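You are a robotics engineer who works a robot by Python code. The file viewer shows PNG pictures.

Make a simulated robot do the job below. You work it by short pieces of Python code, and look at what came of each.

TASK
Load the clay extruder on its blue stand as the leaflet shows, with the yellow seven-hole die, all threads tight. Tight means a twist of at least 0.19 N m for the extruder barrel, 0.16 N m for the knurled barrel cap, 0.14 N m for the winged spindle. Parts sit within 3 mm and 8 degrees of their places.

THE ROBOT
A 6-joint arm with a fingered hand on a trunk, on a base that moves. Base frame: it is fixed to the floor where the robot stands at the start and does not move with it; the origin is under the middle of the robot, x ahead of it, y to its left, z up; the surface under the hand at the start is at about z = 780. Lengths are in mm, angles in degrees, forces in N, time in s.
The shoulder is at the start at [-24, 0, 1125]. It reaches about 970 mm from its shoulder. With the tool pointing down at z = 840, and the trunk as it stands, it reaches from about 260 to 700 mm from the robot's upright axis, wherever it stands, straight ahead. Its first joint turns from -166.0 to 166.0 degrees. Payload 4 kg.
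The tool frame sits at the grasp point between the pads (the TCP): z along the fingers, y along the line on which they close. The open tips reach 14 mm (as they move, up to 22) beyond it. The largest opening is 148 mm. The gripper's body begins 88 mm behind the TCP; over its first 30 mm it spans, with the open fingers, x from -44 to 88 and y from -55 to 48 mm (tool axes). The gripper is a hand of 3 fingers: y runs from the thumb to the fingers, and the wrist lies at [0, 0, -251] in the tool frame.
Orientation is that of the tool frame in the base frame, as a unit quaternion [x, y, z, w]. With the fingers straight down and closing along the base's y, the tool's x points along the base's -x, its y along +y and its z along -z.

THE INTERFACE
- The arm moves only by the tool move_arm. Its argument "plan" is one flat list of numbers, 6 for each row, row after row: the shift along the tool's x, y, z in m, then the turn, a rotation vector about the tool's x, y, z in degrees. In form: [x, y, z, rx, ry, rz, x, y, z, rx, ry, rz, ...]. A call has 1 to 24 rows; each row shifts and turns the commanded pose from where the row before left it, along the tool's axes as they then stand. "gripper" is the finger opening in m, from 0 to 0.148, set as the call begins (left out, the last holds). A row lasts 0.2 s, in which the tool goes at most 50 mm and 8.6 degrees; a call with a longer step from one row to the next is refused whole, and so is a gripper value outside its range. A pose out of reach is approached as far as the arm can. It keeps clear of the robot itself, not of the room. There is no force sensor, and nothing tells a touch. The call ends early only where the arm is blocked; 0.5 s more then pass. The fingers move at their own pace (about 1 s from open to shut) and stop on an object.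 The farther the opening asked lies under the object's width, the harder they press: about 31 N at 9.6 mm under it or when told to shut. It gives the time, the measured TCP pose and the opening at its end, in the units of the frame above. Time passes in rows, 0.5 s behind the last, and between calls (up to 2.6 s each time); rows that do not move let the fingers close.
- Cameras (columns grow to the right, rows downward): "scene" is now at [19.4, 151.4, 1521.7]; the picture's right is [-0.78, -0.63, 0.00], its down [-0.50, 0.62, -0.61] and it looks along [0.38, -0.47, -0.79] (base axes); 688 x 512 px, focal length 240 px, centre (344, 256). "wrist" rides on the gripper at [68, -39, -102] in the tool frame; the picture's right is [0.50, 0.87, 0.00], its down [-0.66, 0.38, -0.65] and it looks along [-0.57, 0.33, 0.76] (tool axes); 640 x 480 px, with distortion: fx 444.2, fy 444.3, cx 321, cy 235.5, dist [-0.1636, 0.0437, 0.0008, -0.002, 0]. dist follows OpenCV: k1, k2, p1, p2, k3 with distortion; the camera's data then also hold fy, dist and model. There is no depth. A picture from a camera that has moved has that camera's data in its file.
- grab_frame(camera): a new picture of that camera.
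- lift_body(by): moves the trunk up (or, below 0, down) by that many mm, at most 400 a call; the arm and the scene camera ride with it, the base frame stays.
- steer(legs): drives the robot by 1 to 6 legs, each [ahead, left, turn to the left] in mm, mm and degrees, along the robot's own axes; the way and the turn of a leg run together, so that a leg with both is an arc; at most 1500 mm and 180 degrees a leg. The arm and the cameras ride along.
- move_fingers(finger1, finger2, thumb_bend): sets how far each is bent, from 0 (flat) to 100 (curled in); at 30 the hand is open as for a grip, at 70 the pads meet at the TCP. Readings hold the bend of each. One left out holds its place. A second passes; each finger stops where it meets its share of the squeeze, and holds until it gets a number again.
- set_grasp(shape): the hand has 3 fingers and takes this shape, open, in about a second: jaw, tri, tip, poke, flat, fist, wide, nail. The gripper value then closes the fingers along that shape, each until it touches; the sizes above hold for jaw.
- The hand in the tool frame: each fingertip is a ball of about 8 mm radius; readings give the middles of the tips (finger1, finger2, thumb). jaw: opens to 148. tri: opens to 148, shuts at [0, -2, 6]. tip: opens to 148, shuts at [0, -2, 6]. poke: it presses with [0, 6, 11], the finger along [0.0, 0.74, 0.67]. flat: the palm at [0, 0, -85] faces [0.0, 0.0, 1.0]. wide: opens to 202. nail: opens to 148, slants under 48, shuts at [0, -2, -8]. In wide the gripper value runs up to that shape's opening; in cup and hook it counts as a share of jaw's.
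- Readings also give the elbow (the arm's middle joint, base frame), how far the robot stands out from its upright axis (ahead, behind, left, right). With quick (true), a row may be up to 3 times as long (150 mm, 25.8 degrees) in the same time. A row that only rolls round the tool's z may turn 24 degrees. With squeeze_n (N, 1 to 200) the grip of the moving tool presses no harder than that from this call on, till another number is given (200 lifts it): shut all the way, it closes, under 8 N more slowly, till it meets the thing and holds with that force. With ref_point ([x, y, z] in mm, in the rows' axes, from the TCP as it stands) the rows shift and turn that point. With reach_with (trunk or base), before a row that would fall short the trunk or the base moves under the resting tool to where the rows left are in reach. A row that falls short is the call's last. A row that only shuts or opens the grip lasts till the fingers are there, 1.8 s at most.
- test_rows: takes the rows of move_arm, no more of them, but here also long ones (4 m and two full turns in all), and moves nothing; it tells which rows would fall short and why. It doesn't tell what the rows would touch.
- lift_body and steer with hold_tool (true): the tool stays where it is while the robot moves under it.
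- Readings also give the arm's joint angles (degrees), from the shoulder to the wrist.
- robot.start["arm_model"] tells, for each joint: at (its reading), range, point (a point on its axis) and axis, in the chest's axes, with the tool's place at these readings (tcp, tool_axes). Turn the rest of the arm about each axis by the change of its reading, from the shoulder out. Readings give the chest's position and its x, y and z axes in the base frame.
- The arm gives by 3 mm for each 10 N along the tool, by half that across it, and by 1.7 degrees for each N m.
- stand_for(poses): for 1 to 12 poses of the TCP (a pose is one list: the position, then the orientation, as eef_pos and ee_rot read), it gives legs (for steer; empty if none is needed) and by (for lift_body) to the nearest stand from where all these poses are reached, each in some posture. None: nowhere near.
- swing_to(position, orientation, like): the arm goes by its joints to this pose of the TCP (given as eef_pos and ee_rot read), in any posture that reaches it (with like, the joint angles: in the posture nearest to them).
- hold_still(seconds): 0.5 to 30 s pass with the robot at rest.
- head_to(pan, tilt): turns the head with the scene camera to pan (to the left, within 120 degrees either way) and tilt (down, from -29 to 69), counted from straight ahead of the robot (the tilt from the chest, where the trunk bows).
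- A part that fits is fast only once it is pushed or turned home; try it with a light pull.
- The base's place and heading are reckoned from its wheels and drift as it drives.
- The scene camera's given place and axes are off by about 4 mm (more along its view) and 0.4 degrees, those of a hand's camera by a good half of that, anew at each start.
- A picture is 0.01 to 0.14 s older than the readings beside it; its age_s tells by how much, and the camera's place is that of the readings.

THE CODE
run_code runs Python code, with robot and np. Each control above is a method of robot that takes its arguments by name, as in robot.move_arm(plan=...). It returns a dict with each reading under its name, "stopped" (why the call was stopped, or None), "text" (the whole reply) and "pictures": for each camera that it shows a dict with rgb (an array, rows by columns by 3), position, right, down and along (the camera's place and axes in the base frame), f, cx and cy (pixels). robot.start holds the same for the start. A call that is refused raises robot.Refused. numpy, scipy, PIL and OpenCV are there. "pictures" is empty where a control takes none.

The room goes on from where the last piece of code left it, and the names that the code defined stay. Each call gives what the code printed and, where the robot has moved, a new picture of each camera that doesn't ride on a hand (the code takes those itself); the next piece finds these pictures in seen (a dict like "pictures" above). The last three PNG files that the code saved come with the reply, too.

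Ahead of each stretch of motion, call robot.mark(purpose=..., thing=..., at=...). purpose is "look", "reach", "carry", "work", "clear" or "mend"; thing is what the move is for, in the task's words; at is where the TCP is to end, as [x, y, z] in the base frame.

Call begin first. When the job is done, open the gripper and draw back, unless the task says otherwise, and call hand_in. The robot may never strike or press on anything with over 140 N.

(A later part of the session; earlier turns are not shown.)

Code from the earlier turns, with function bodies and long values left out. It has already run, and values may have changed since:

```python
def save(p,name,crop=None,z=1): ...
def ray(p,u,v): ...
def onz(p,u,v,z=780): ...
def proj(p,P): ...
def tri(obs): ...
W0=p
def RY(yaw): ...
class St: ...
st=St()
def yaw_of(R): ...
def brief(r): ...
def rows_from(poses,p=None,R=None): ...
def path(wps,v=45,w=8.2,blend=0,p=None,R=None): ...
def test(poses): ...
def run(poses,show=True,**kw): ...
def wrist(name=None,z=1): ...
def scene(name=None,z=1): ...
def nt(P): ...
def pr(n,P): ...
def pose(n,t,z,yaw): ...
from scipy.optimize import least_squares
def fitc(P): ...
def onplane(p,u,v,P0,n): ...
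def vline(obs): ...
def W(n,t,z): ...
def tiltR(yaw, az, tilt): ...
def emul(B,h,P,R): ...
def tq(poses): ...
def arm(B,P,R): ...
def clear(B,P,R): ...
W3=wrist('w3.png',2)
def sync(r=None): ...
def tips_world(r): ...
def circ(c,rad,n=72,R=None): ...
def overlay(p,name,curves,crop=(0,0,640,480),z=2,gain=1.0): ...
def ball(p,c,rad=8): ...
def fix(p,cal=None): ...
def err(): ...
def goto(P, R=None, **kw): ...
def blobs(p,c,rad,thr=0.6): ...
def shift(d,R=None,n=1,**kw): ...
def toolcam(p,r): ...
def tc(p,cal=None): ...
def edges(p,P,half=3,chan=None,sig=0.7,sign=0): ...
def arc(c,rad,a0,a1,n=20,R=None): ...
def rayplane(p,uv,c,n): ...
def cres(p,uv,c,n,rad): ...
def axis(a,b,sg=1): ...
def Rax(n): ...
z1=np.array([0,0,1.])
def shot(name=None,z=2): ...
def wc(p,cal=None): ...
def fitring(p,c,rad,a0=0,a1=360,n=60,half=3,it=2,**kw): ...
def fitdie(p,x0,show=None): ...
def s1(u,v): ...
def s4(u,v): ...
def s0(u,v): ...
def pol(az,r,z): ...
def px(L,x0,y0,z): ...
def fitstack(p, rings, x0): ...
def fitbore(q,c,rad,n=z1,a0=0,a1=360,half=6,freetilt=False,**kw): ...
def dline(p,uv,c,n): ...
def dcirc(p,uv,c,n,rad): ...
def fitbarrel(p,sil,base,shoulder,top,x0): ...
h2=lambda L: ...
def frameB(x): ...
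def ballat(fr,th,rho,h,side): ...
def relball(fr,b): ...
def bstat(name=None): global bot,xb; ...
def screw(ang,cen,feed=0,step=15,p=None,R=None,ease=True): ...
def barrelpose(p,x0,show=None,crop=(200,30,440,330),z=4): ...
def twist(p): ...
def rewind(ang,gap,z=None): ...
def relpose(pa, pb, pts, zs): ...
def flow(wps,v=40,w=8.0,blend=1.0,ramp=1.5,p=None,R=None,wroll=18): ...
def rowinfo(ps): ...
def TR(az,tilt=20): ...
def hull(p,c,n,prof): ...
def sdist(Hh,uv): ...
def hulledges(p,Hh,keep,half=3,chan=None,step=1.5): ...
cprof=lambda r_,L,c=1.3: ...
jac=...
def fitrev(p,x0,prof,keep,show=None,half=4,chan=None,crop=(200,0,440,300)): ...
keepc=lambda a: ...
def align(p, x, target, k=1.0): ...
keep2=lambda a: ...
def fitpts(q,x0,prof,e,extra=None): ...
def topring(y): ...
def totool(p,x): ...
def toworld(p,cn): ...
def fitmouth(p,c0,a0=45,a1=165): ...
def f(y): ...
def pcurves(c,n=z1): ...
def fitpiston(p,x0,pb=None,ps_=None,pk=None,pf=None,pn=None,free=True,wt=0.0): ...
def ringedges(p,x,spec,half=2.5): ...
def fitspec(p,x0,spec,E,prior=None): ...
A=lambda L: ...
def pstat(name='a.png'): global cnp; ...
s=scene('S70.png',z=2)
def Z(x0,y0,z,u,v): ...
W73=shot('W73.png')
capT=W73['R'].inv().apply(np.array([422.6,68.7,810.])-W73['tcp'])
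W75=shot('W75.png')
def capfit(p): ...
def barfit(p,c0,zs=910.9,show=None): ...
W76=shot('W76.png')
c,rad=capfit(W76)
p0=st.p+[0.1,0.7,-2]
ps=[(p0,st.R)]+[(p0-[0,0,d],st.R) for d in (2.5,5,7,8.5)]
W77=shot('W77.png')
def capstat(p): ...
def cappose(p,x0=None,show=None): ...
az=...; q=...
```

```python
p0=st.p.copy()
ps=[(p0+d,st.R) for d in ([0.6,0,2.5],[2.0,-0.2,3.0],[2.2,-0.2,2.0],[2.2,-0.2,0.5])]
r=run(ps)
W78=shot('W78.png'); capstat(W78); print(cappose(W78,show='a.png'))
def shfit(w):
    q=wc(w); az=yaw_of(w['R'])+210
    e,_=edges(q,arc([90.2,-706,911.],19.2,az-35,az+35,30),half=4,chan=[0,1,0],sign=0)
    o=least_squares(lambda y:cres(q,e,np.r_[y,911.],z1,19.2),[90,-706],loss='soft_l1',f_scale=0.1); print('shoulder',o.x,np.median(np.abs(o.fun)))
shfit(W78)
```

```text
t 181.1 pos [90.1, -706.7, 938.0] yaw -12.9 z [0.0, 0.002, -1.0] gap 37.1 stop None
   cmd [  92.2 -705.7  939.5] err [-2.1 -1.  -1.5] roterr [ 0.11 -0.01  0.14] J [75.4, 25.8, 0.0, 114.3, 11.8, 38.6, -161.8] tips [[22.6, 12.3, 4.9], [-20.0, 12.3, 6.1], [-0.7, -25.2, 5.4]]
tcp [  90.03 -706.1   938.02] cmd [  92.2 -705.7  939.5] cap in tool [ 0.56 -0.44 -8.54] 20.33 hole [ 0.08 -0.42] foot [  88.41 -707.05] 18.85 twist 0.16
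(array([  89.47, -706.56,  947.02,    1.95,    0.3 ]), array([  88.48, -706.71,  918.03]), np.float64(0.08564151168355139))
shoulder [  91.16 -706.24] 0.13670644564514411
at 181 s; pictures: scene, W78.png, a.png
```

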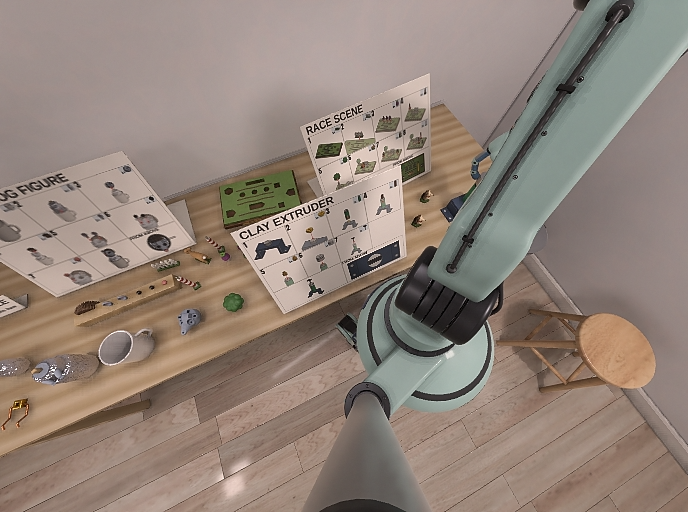

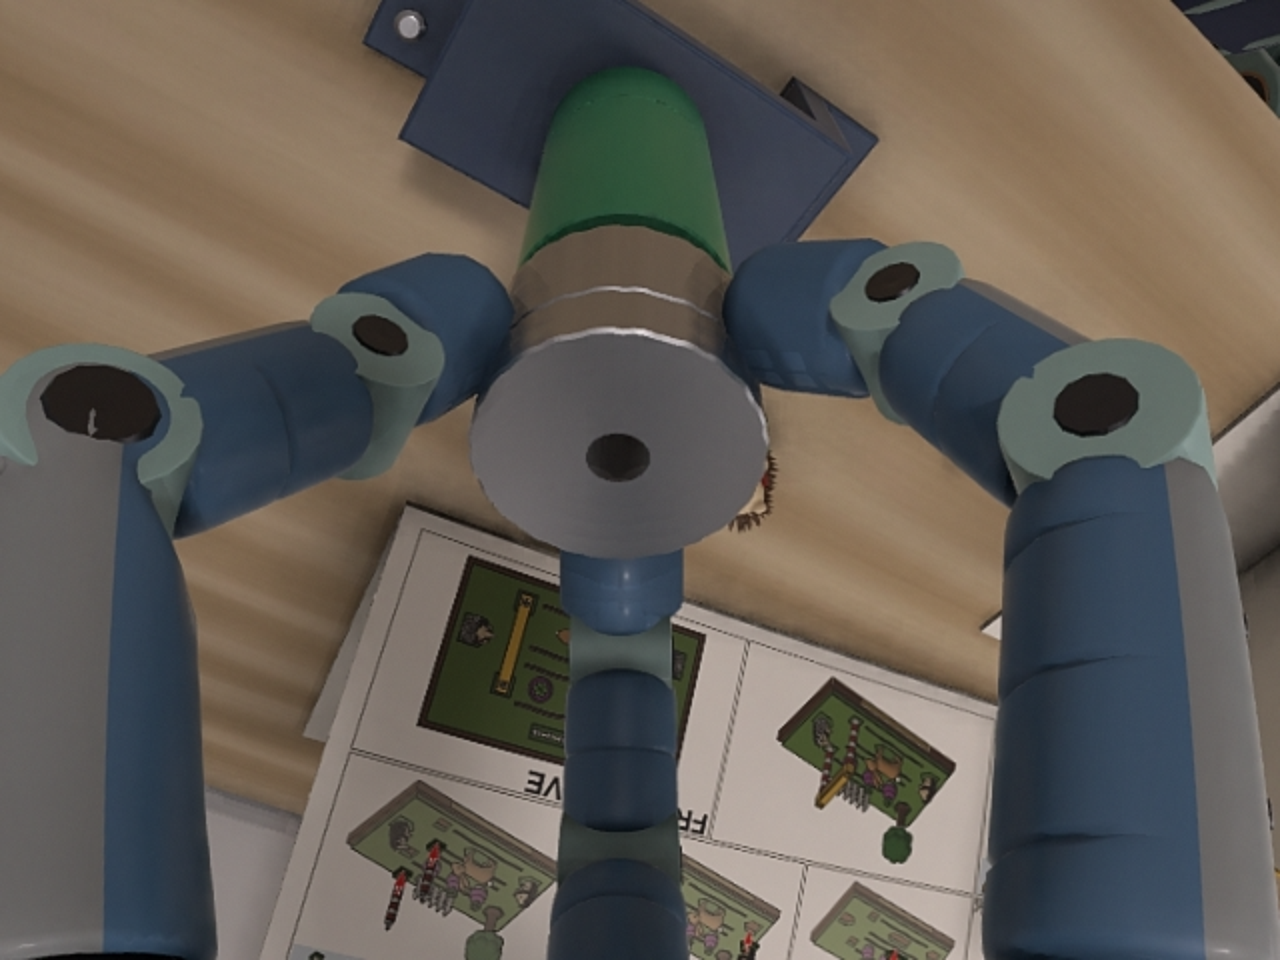

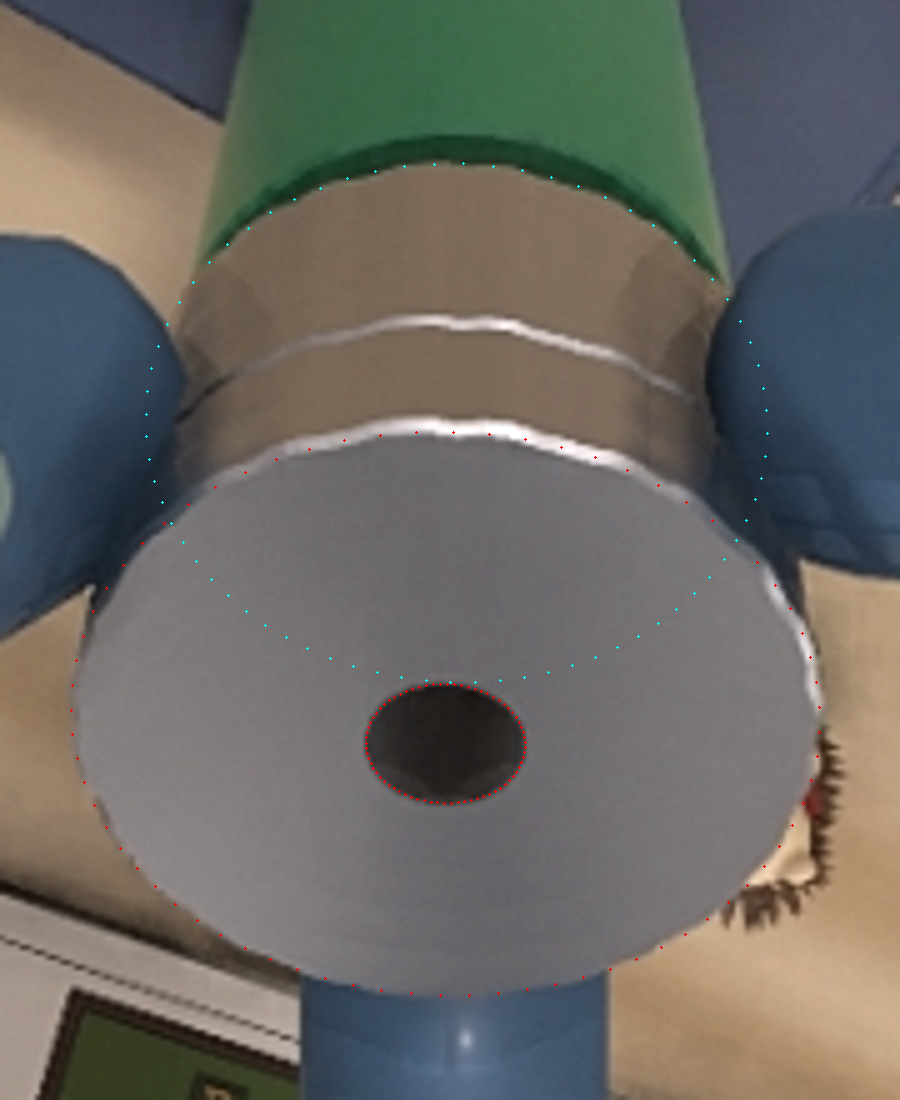

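```python
ps=[(np.array([90.6,-705.7,938.0]),st.R),(np.array([90.0,-705.7,936.0]),st.R)]
r=run(ps)
W79=shot('W79.png'); capstat(W79); print(cappose(W79)); shfit(W79)
```

```text
t 181.6 pos [90.2, -705.5, 938.0] yaw -12.9 z [-0.0, -0.002, -1.0] gap 36.6 stop None
   cmd [  90.  -705.7  936. ] err [0.2 0.2 2. ] roterr [-0.11  0.01  0.14] J [75.6, 25.9, 0.0, 114.5, 12.1, 38.2, -162.3] tips [[22.6, 12.3, 4.9], [-20.8, 12.6, 5.2], [-0.7, -25.2, 5.4]]
tcp [  89.91 -705.92  937.78] cmd [  90.  -705.7  936. ] cap in tool [ 0.18 -0.17 -8.54] 20.48 hole [-0.11 -0.29] foot [  89.62 -706.87] 18.96 twist 0.23
(array([  89.21, -706.34,  947.16,    0.83,    0.66]), array([  88.79, -706.68,  918.16]), np.float64(0.08187022712574432))
shoulder [  91.38 -706.03] 0.11522328927453884
at 182 s; pictures: scene, W79.png
```

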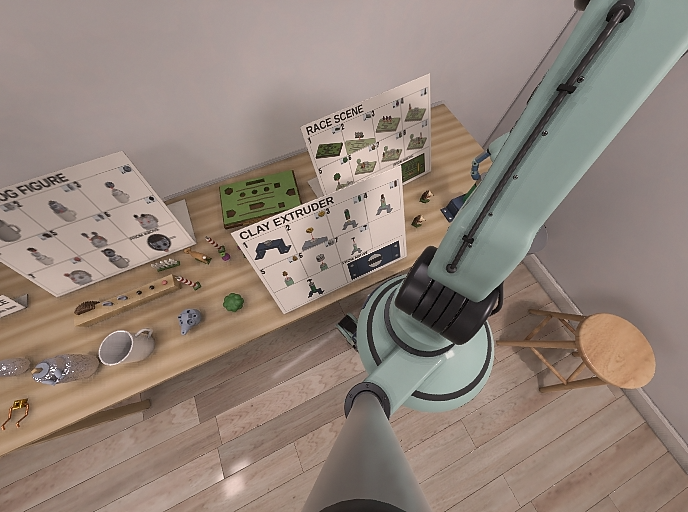

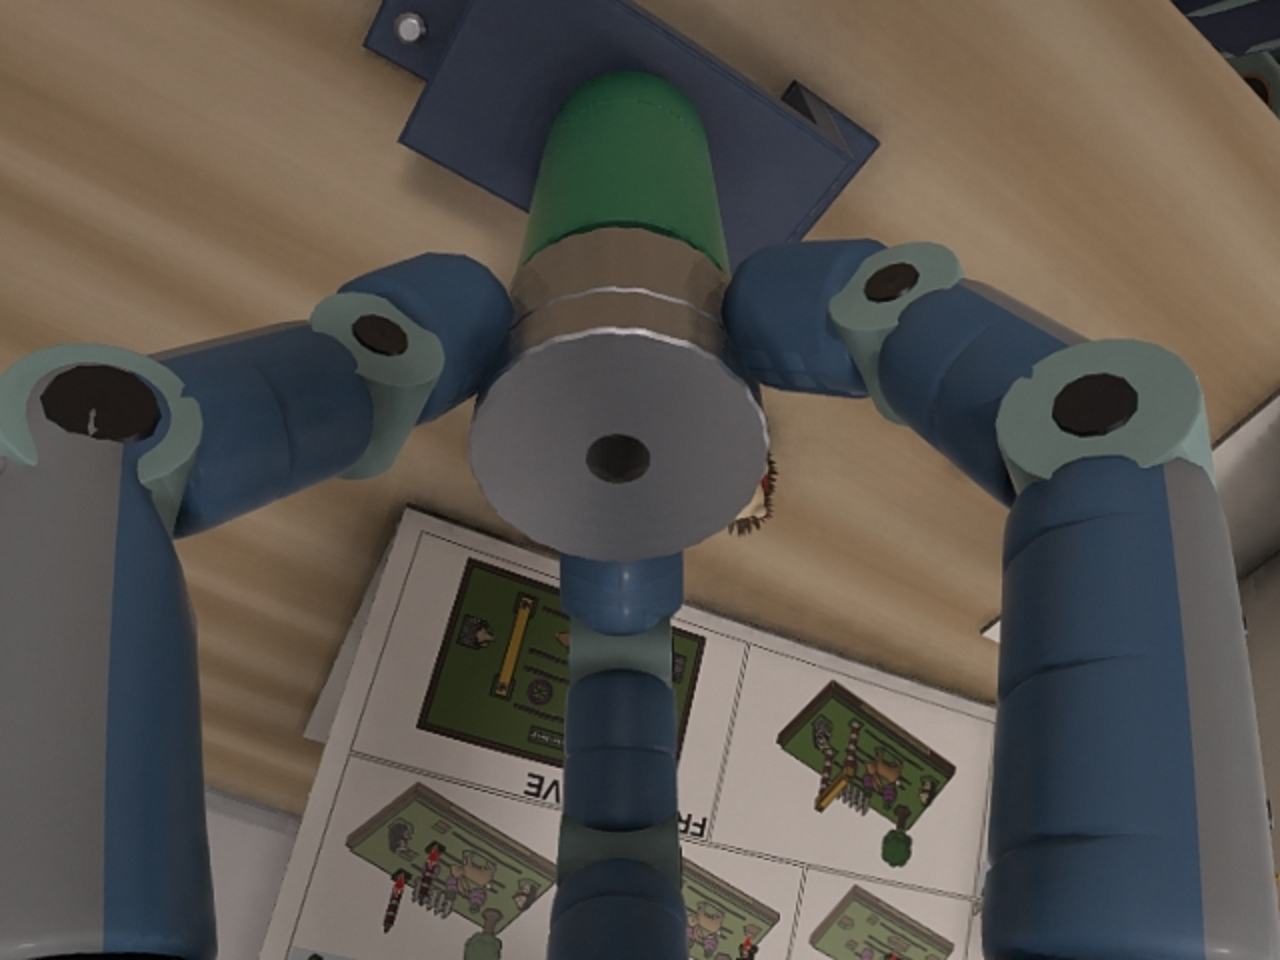

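```python
robot.mark(purpose='work',thing='knurled barrel cap',at=[89,-706,932])
ps=screw(328,np.array([89.75,-705.7,0]),feed=0.6,step=16); print(rowinfo(ps))
r=run(ps)
W80=shot('W80.png'); capstat(W80); print(cappose(W80))
```

```text
(22, array([0., 0., 0., 0., 0., 0., 0., 0., 0., 0., 0., 0., 0., 0., 0., 0., 0.,
       0., 0., 0., 0., 0.]), array([ 7.8, 15.6, 15.6, 15.6, 15.6, 15.6, 15.6, 15.6, 15.6, 15.6, 15.6,
       15.6, 15.6, 15.6, 15.6, 15.6, 15.6, 15.6, 15.6, 15.6, 15.6,  7.8]), array([0., 0., 0., 0., 0., 0., 0., 0., 0., 0., 0., 0., 0., 0., 0., 0., 0.,
       0., 0., 0., 0., 0.]))
t 186.5 pos [88.3, -705.9, 936.2] yaw 19.1 z [0.0, -0.002, -1.0] gap 36.9 stop None
   cmd [  90.  -705.6  935.4] err [-1.7 -0.3  0.8] roterr [-0.11 -0.02  0.11] J [75.5, 26.0, 0.0, 114.8, 12.1, 37.9, 165.8] tips [[22.6, 12.3, 4.9], [-21.6, 11.1, 7.0], [-0.7, -25.2, 5.4]]
tcp [  89.29 -706.06  935.44] cmd [  89.96 -705.57  935.4 ] cap in tool [ 0.15 -0.57 -8.54] 20.43 hole [-0.04 -0.44] foot [  89.42 -707.13] 18.96 twist 0.16
(array([  89.15, -706.76,  944.48,    0.28,    1.08]), array([  89.01, -707.3 ,  915.49]), np.float64(0.05883557063629041))
at 186 s; pictures: scene, W80.png
```

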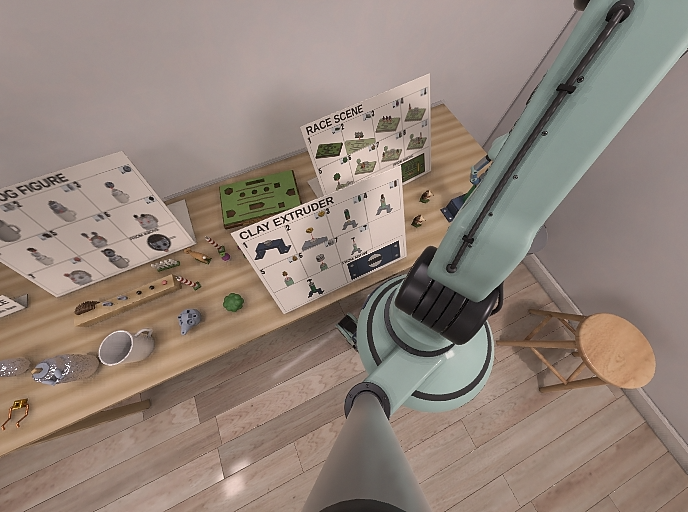

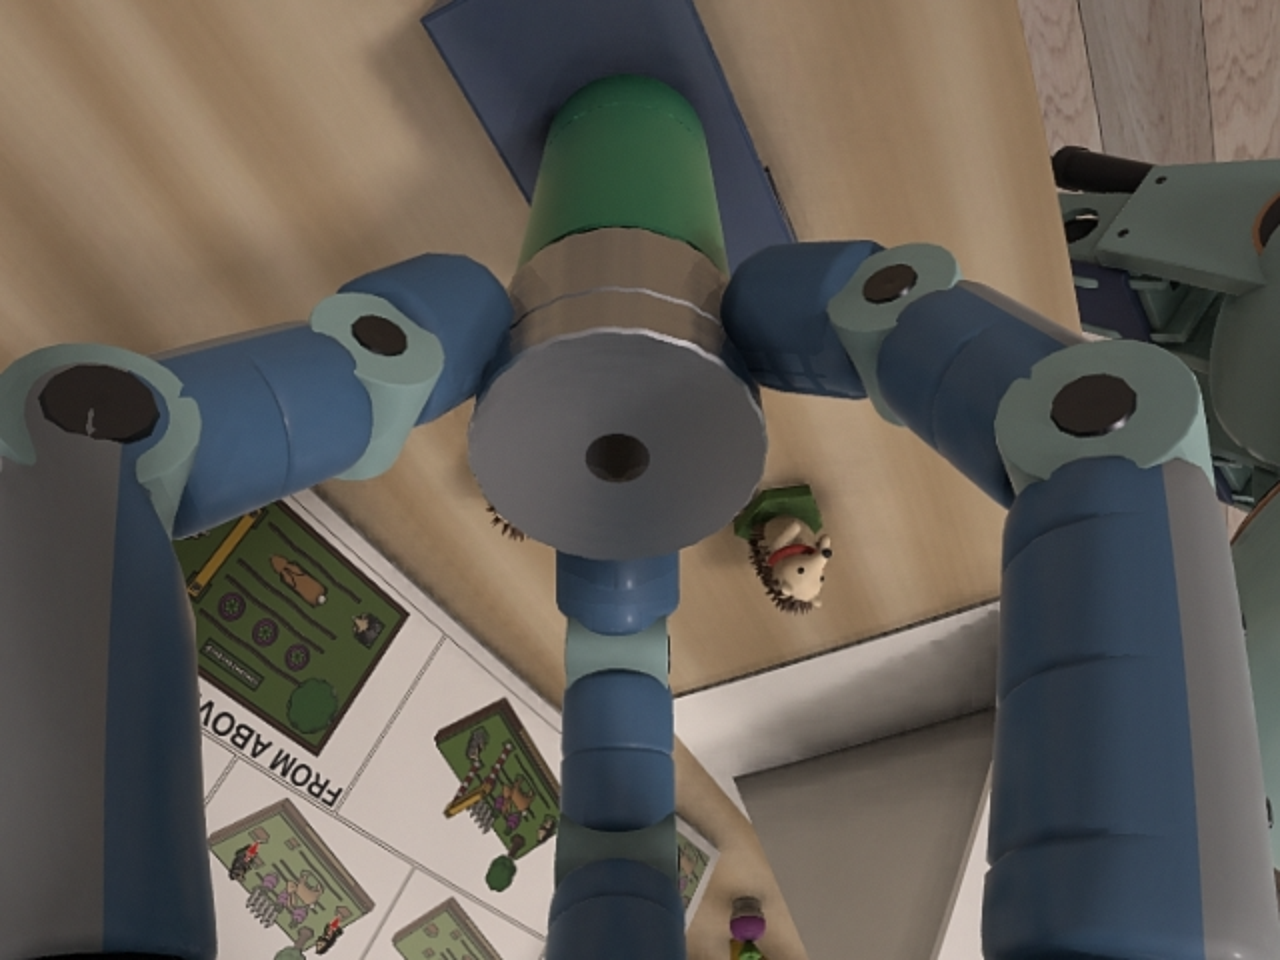

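```python
CEN=np.array([89.6,-705.8,0])
def stroke(z,back=328,ang=328,gap=0.050,sq=15,feed=None,step=16):
    p1=np.r_[CEN[:2],z]; Rv=RY(yaw_of(st.R))
    ps=[(st.p,st.R),(p1,Rv)]+screw(-back,CEN,step=23.5,p=p1,R=Rv)
    run(ps,gripper=gap)
    ps=[(st.p,st.R)]+screw(ang,CEN,feed=ang/360*2.0 if feed is None else feed,step=step)
    return run(ps,gripper=0.0,squeeze_n=sq)
r=stroke(936.5)
W81=shot('W81.png'); capstat(W81); print(cappose(W81))
```

```text
t 190.9 pos [86.7, -707.0, 935.6] yaw -12.9 z [0.003, 0.008, -1.0] gap 50.6 stop None
   cmd [  89.6 -705.8  936.5] err [-2.9 -1.2 -0.9] roterr [ 0.44 -0.17  0.14] J [75.9, 26.3, 0.0, 114.4, 12.2, 38.4, -162.7] tips [[28.8, 16.3, 6.2], [-28.9, 17.3, 6.4], [-0.2, -33.2, 5.0]]
t 197.3 pos [87.9, -707.8, 934.1] yaw 19.2 z [0.004, 0.003, -1.0] gap 36.7 stop None
   cmd [  89.6 -705.8  934.7] err [-1.7 -2.  -0.6] roterr [ 0.15 -0.21  0.23] J [75.9, 26.4, 0.0, 114.6, 12.5, 37.9, 165.0] tips [[21.7, 12.3, 5.3], [-23.1, 12.8, 6.0], [-0.3, -24.6, 4.7]]
tcp [  87.49 -707.4   934.04] cmd [  89.6  -705.8   934.68] cap in tool [ 0.05 -0.37 -8.54] 20.82 hole [-0.2  -0.16] foot [  89.8  -706.73] 18.98 twist 0.35
(array([  88.03, -708.21,  943.63,   -3.09,   -3.13]), array([  89.6 , -706.62,  914.72]), np.float64(0.14527897579668725))
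at 197 s; pictures: scene, W81.png
```

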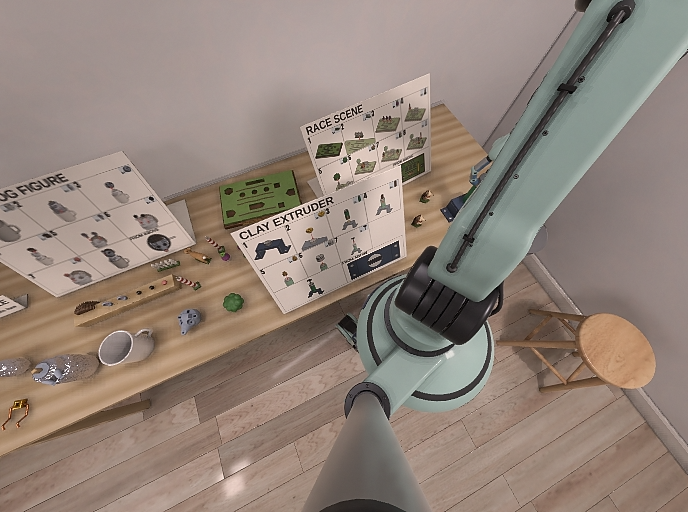

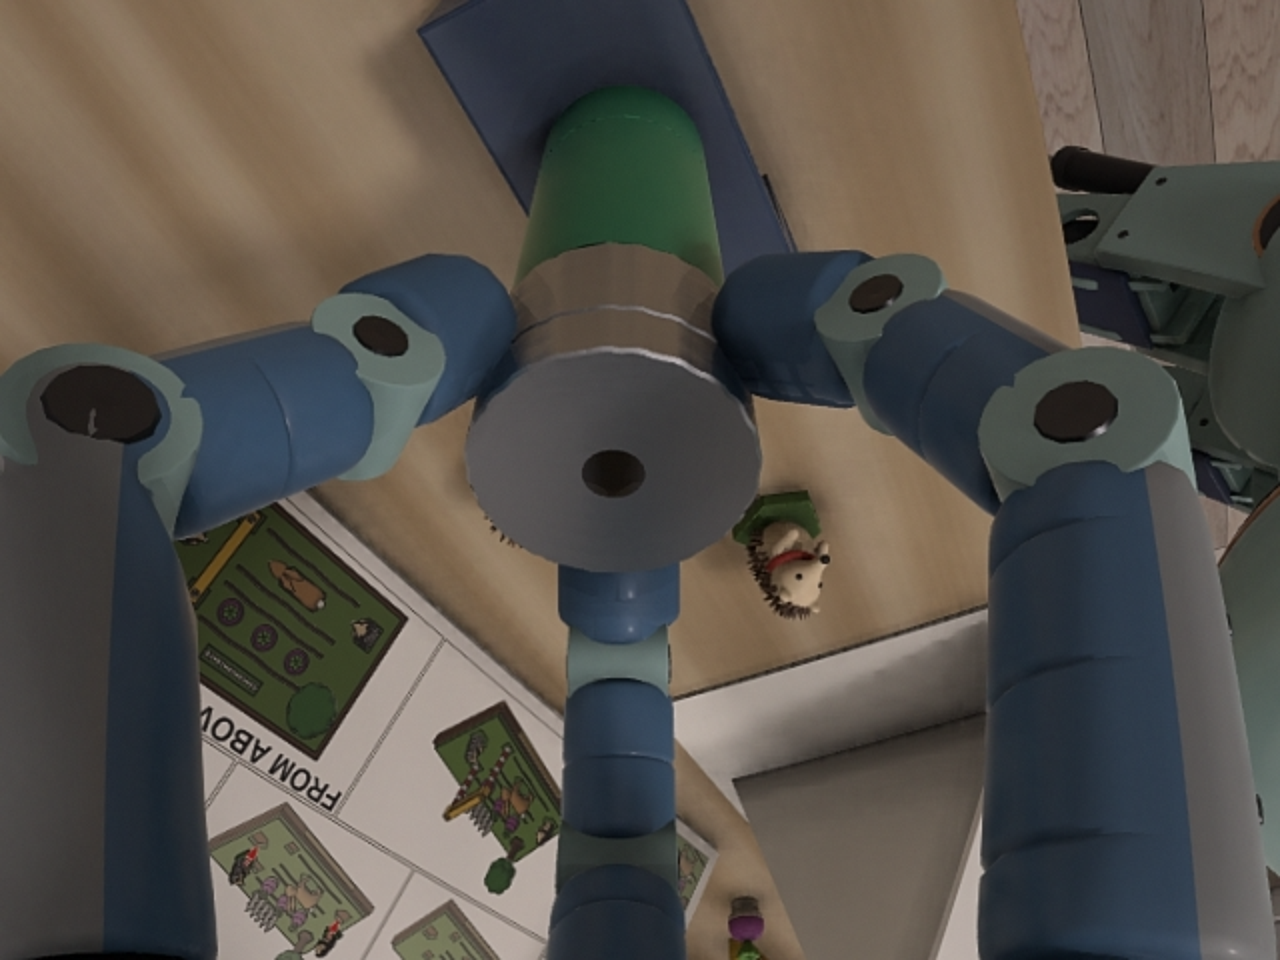

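```python
for w in (W80,W81):
    print(cappose(w,x0=[89.6,-706.7,944,0,0],show='a.png'))
save(W80,'b.png',crop=(220,80,400,300),z=5)
```

```text
(array([  89.16, -706.75,  944.48,    0.29,    1.08]), array([  89.01, -707.3 ,  915.48]), np.float64(0.060188745009948974))
(array([  89.38, -706.69,  943.52,    0.45,    0.91]), array([  89.16, -707.15,  914.52]), np.float64(0.0797216072417335))
at 197 s; pictures: a.png, b.png
```

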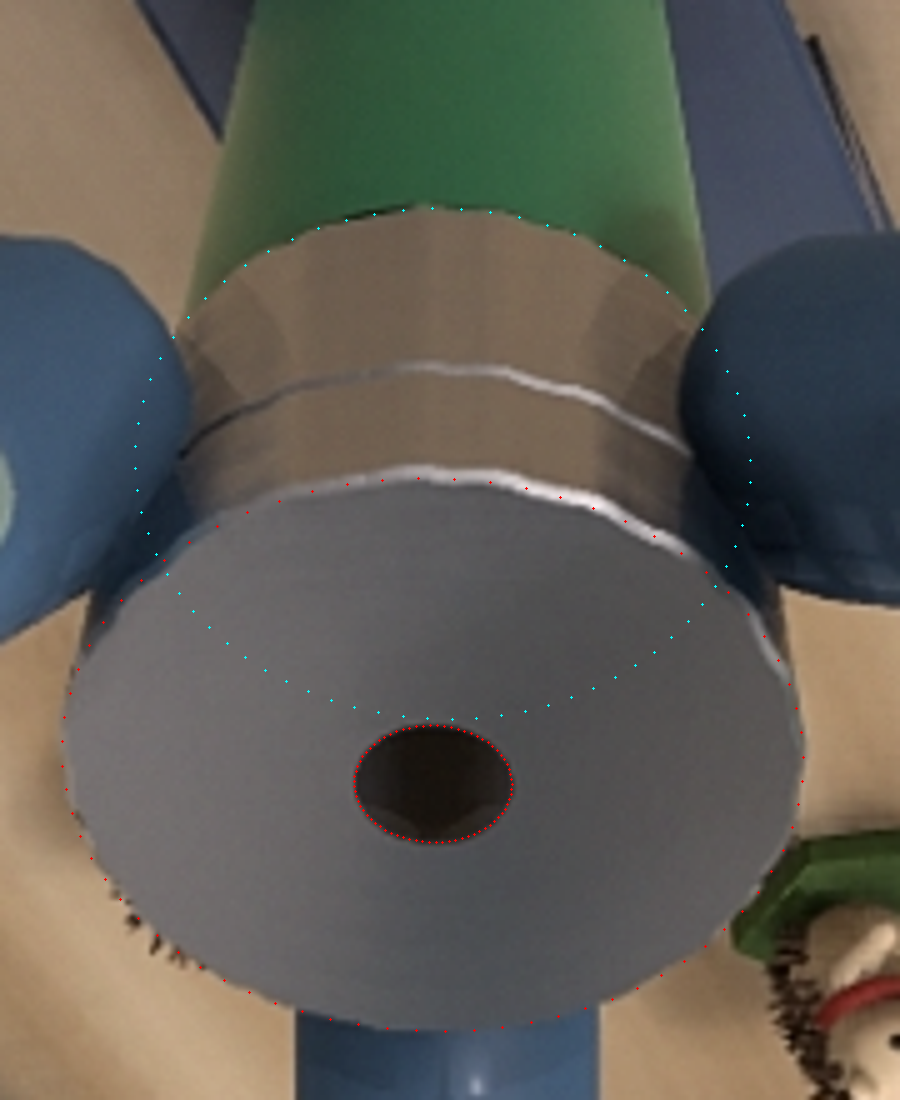

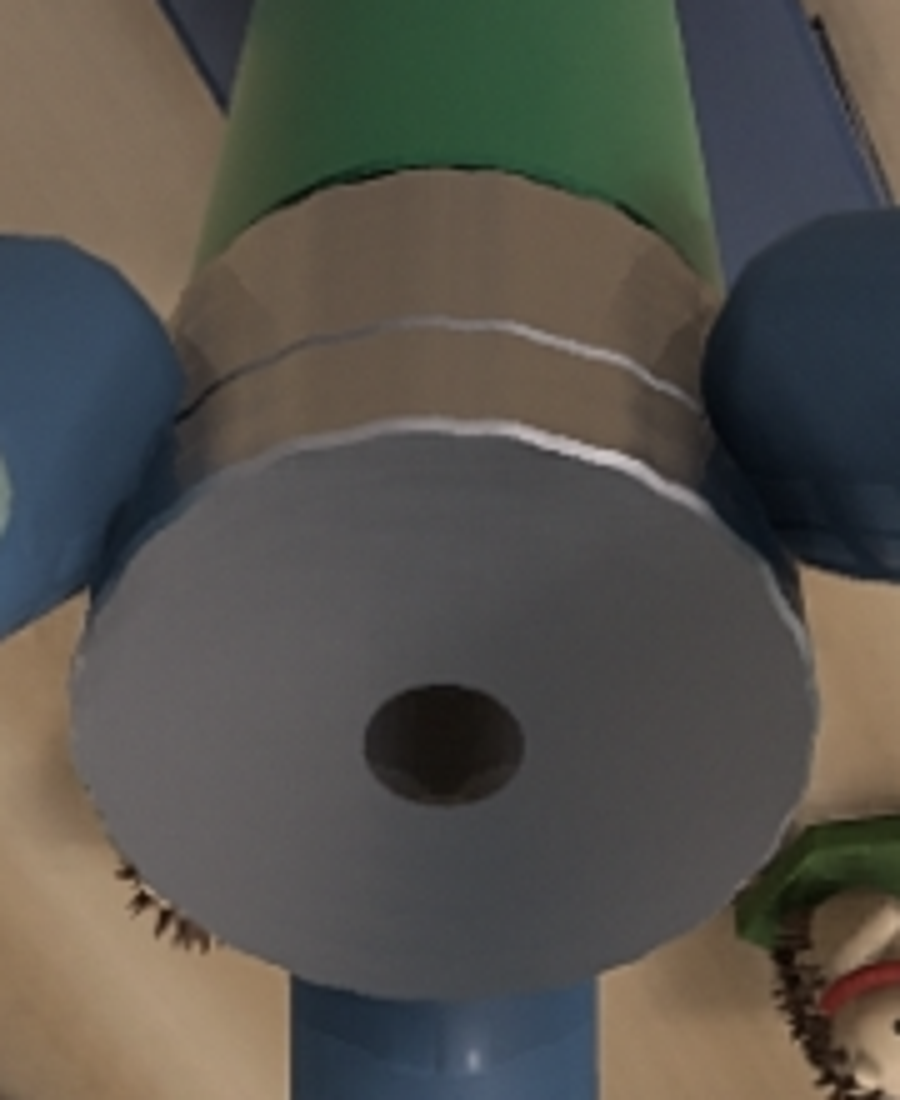

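```python
CEN=np.array([90.4,-705.4,0])
r=stroke(934.8)
W82=shot('W82.png'); capstat(W82); print(cappose(W82,x0=[89.4,-706.7,942,0,0]))
```

```text
t 202.4 pos [88.2, -707.1, 934.6] yaw -13.1 z [0.0, 0.004, -1.0] gap 50.0 stop None
   cmd [  90.4 -705.4  934.8] err [-2.2 -1.7 -0.2] roterr [ 0.23 -0.03 -0.1 ] J [75.6, 26.4, 0.0, 114.4, 12.1, 38.2, -162.0] tips [[28.2, 16.3, 6.0], [-29.1, 16.0, 5.9], [0.3, -32.8, 6.5]]
t 208.2 pos [89.2, -707.2, 931.9] yaw 18.9 z [0.002, -0.002, -1.0] gap 36.4 stop None
   cmd [  90.4 -705.4  933. ] err [-1.2 -1.8 -1.1] roterr [-0.09 -0.13 -0.11] J [75.6, 26.5, 0.0, 114.6, 12.4, 37.5, 165.5] tips [[22.1, 12.0, 6.3], [-22.1, 12.6, 5.0], [-0.1, -24.4, 5.2]]
tcp [  88.72 -707.34  931.56] cmd [  90.4  -705.4   932.98] cap in tool [-1.12  0.24 -8.53] 20.61 hole [-1.48  0.48] foot [  89.68 -707.31] 18.92 twist 0.02
(array([  89.41, -706.96,  940.94,    0.49,    0.87]), array([  89.16, -707.4 ,  911.95]), np.float64(0.08183980287506287))
at 208 s; pictures: scene, W82.png
```

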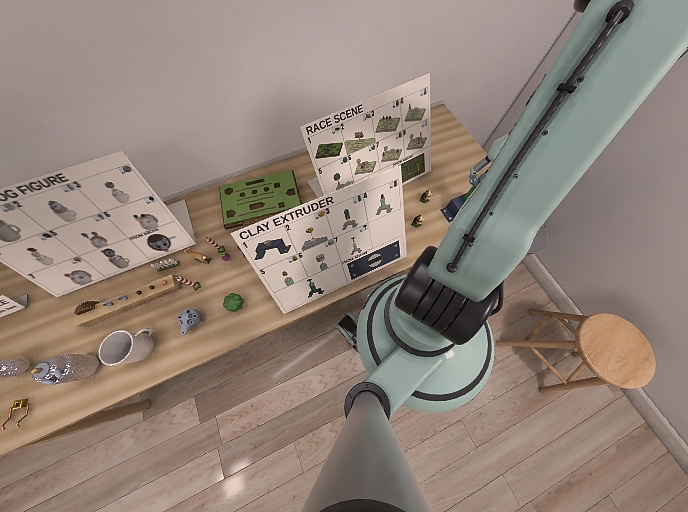

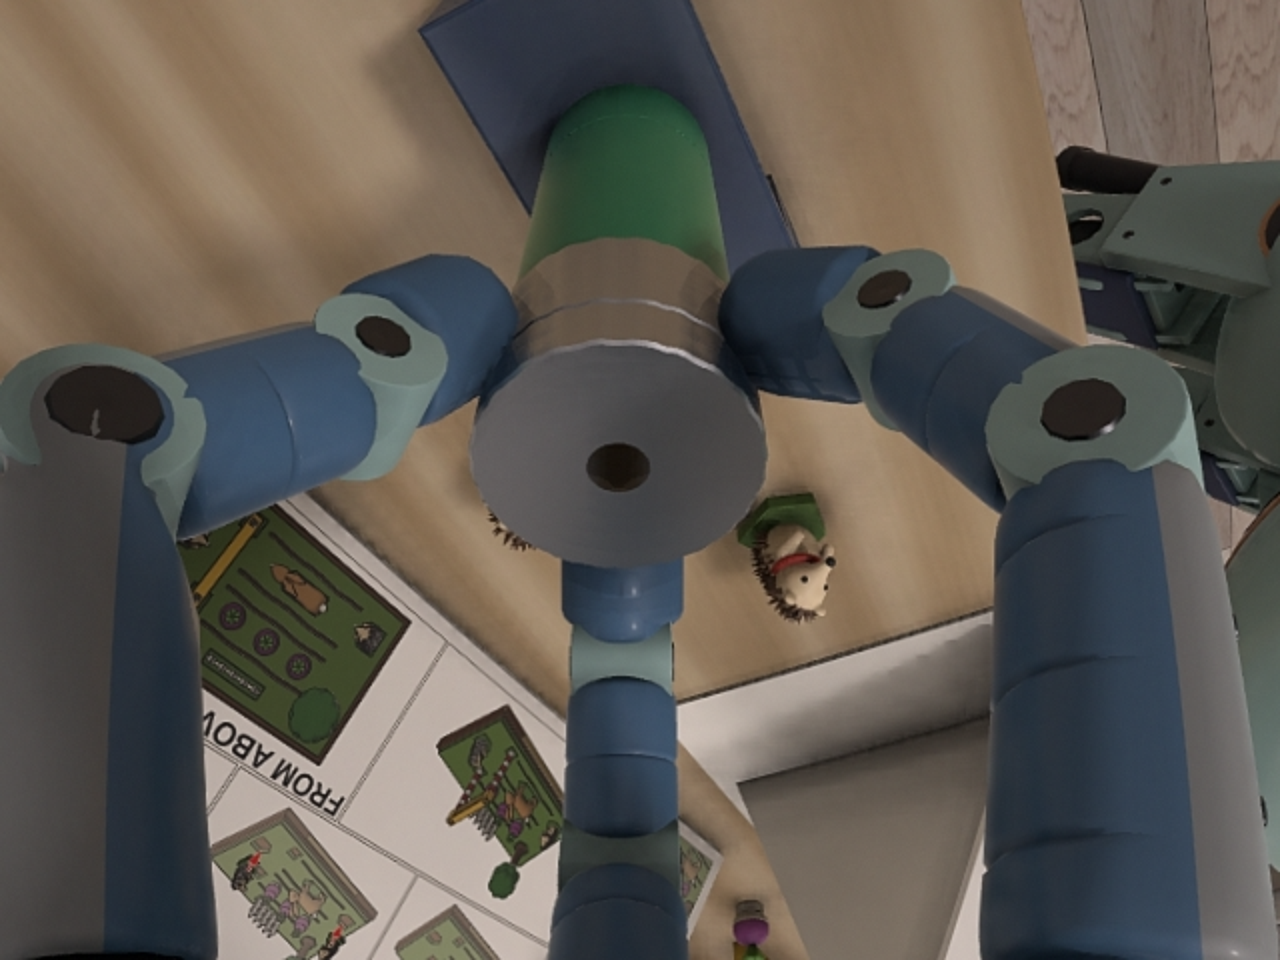

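```python
CEN=np.array([90.6,-705.2,0])
r=stroke(933.0,back=300,ang=150)
W83=shot('W83.png'); capstat(W83); print(cappose(W83,x0=[89.4,-706.7,940,0,0]))
```

```text
t 212.4 pos [88.3, -706.2, 933.4] yaw -41.0 z [-0.0, 0.004, -1.0] gap 50.8 stop None
   cmd [  90.6 -705.2  933. ] err [-2.3 -1.   0.4] roterr [0.25 0.03 0.04] J [75.6, 26.6, 0.0, 114.5, 12.2, 37.9, -134.3] tips [[27.6, 17.2, 5.5], [-29.0, 15.4, 6.1], [0.4, -32.4, 5.8]]
t 216.1 pos [92.2, -706.6, 931.4] yaw 169.9 z [-0.002, 0.002, -1.0] gap 35.0 stop None
   cmd [  90.6 -705.2  932.2] err [ 1.6 -1.4 -0.8] roterr [0.13 0.1  0.9 ] J [75.2, 26.7, 0.0, 114.5, 12.1, 37.6, 15.3] tips [[21.0, 3.0, 5.3], [-17.0, 21.7, 4.8], [-0.3, -25.1, 5.1]]
tcp [  92.54 -706.28  930.44] cmd [  90.6  -705.2   932.17] cap in tool [ 0.45 -0.23 -8.54] 20.53 hole [ 0.56 -0.26] foot [  88.02 -705.3 ] 18.89 twist 1.06
(array([  87.84, -705.86,  940.23,   -0.91,   -0.38]), array([  88.3 , -705.66,  911.23]), np.float64(0.06810214751640276))
at 216 s; pictures: scene, W83.png
```

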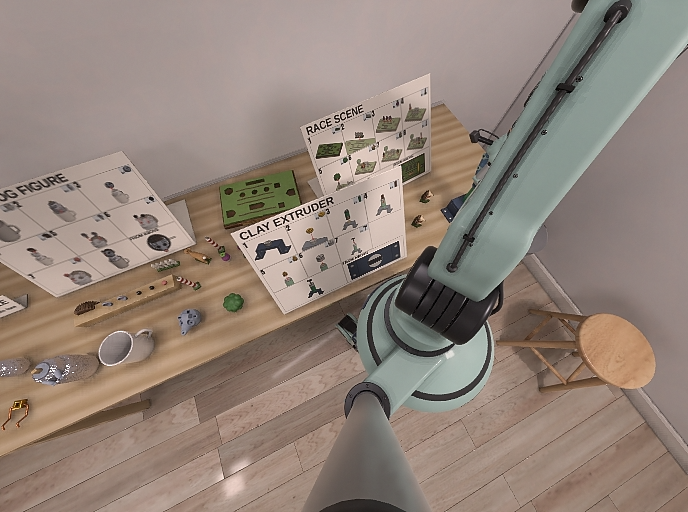

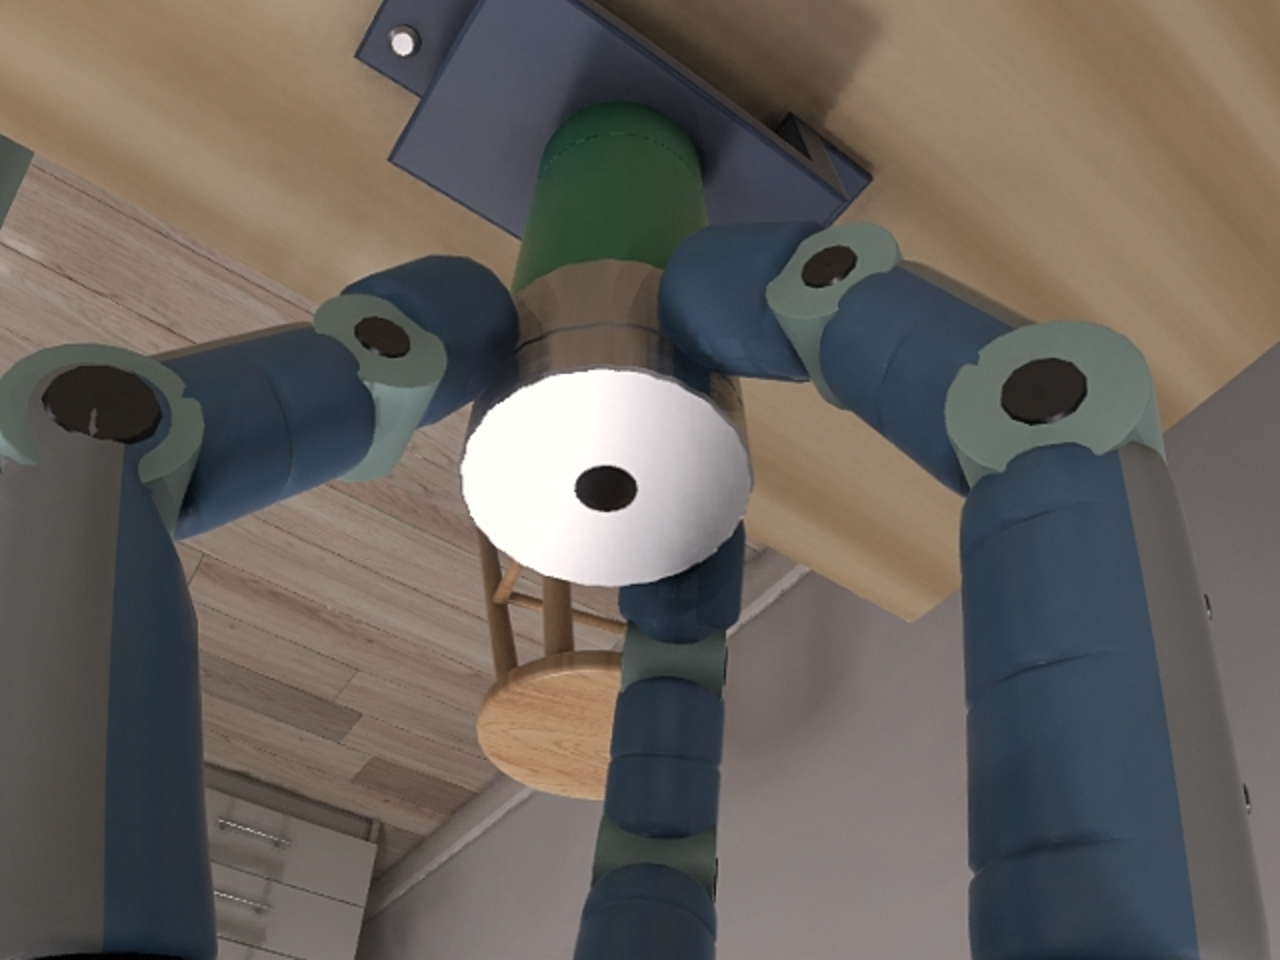

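```python
def showing(X):
    for k in sorted([k for k in globals() if k[0] in 'WS' and k[1:2].isdigit() and isinstance(globals()[k],dict)],key=lambda k:(k[0],int(''.join(c for c in k[1:] if c.isdigit())))):
        q=globals()[k]; d=(np.array(X,float)-np.array(q['position']))
        if d@np.array(q['along'])>0:
            x=d@np.array(q['right'])/(d@np.array(q['along'])); y=d@np.array(q['down'])/(d@np.array(q['along']))
            uv=proj(q,X)[0]
            if abs(x)<1.5 and abs(y)<1.1 and 0<uv[0]<q['rgb'].shape[1] and 0<uv[1]<q['rgb'].shape[0] and np.linalg.norm(d)<520: print(k,np.round(uv),np.round(np.linalg.norm(d)),np.round(q['position']))
showing([584,-484,840])
```

```text
W3 [406.  65.] 462.0 [ 454. -373. 1269.]
at 216 s; pictures: none, as the robot has not moved
```

```python
save(W3,'a.png',crop=(340,10,470,130),z=8)
save(W3,'b.png',z=2)
showing(onz(s,225+900/7,160+560/7,900))
save(W0,'c.png',z=2)
```

```text
W0 [404. 180.] 298.0 [  94. -428. 1144.]
at 216 s; pictures: a.png, b.png, c.png
```

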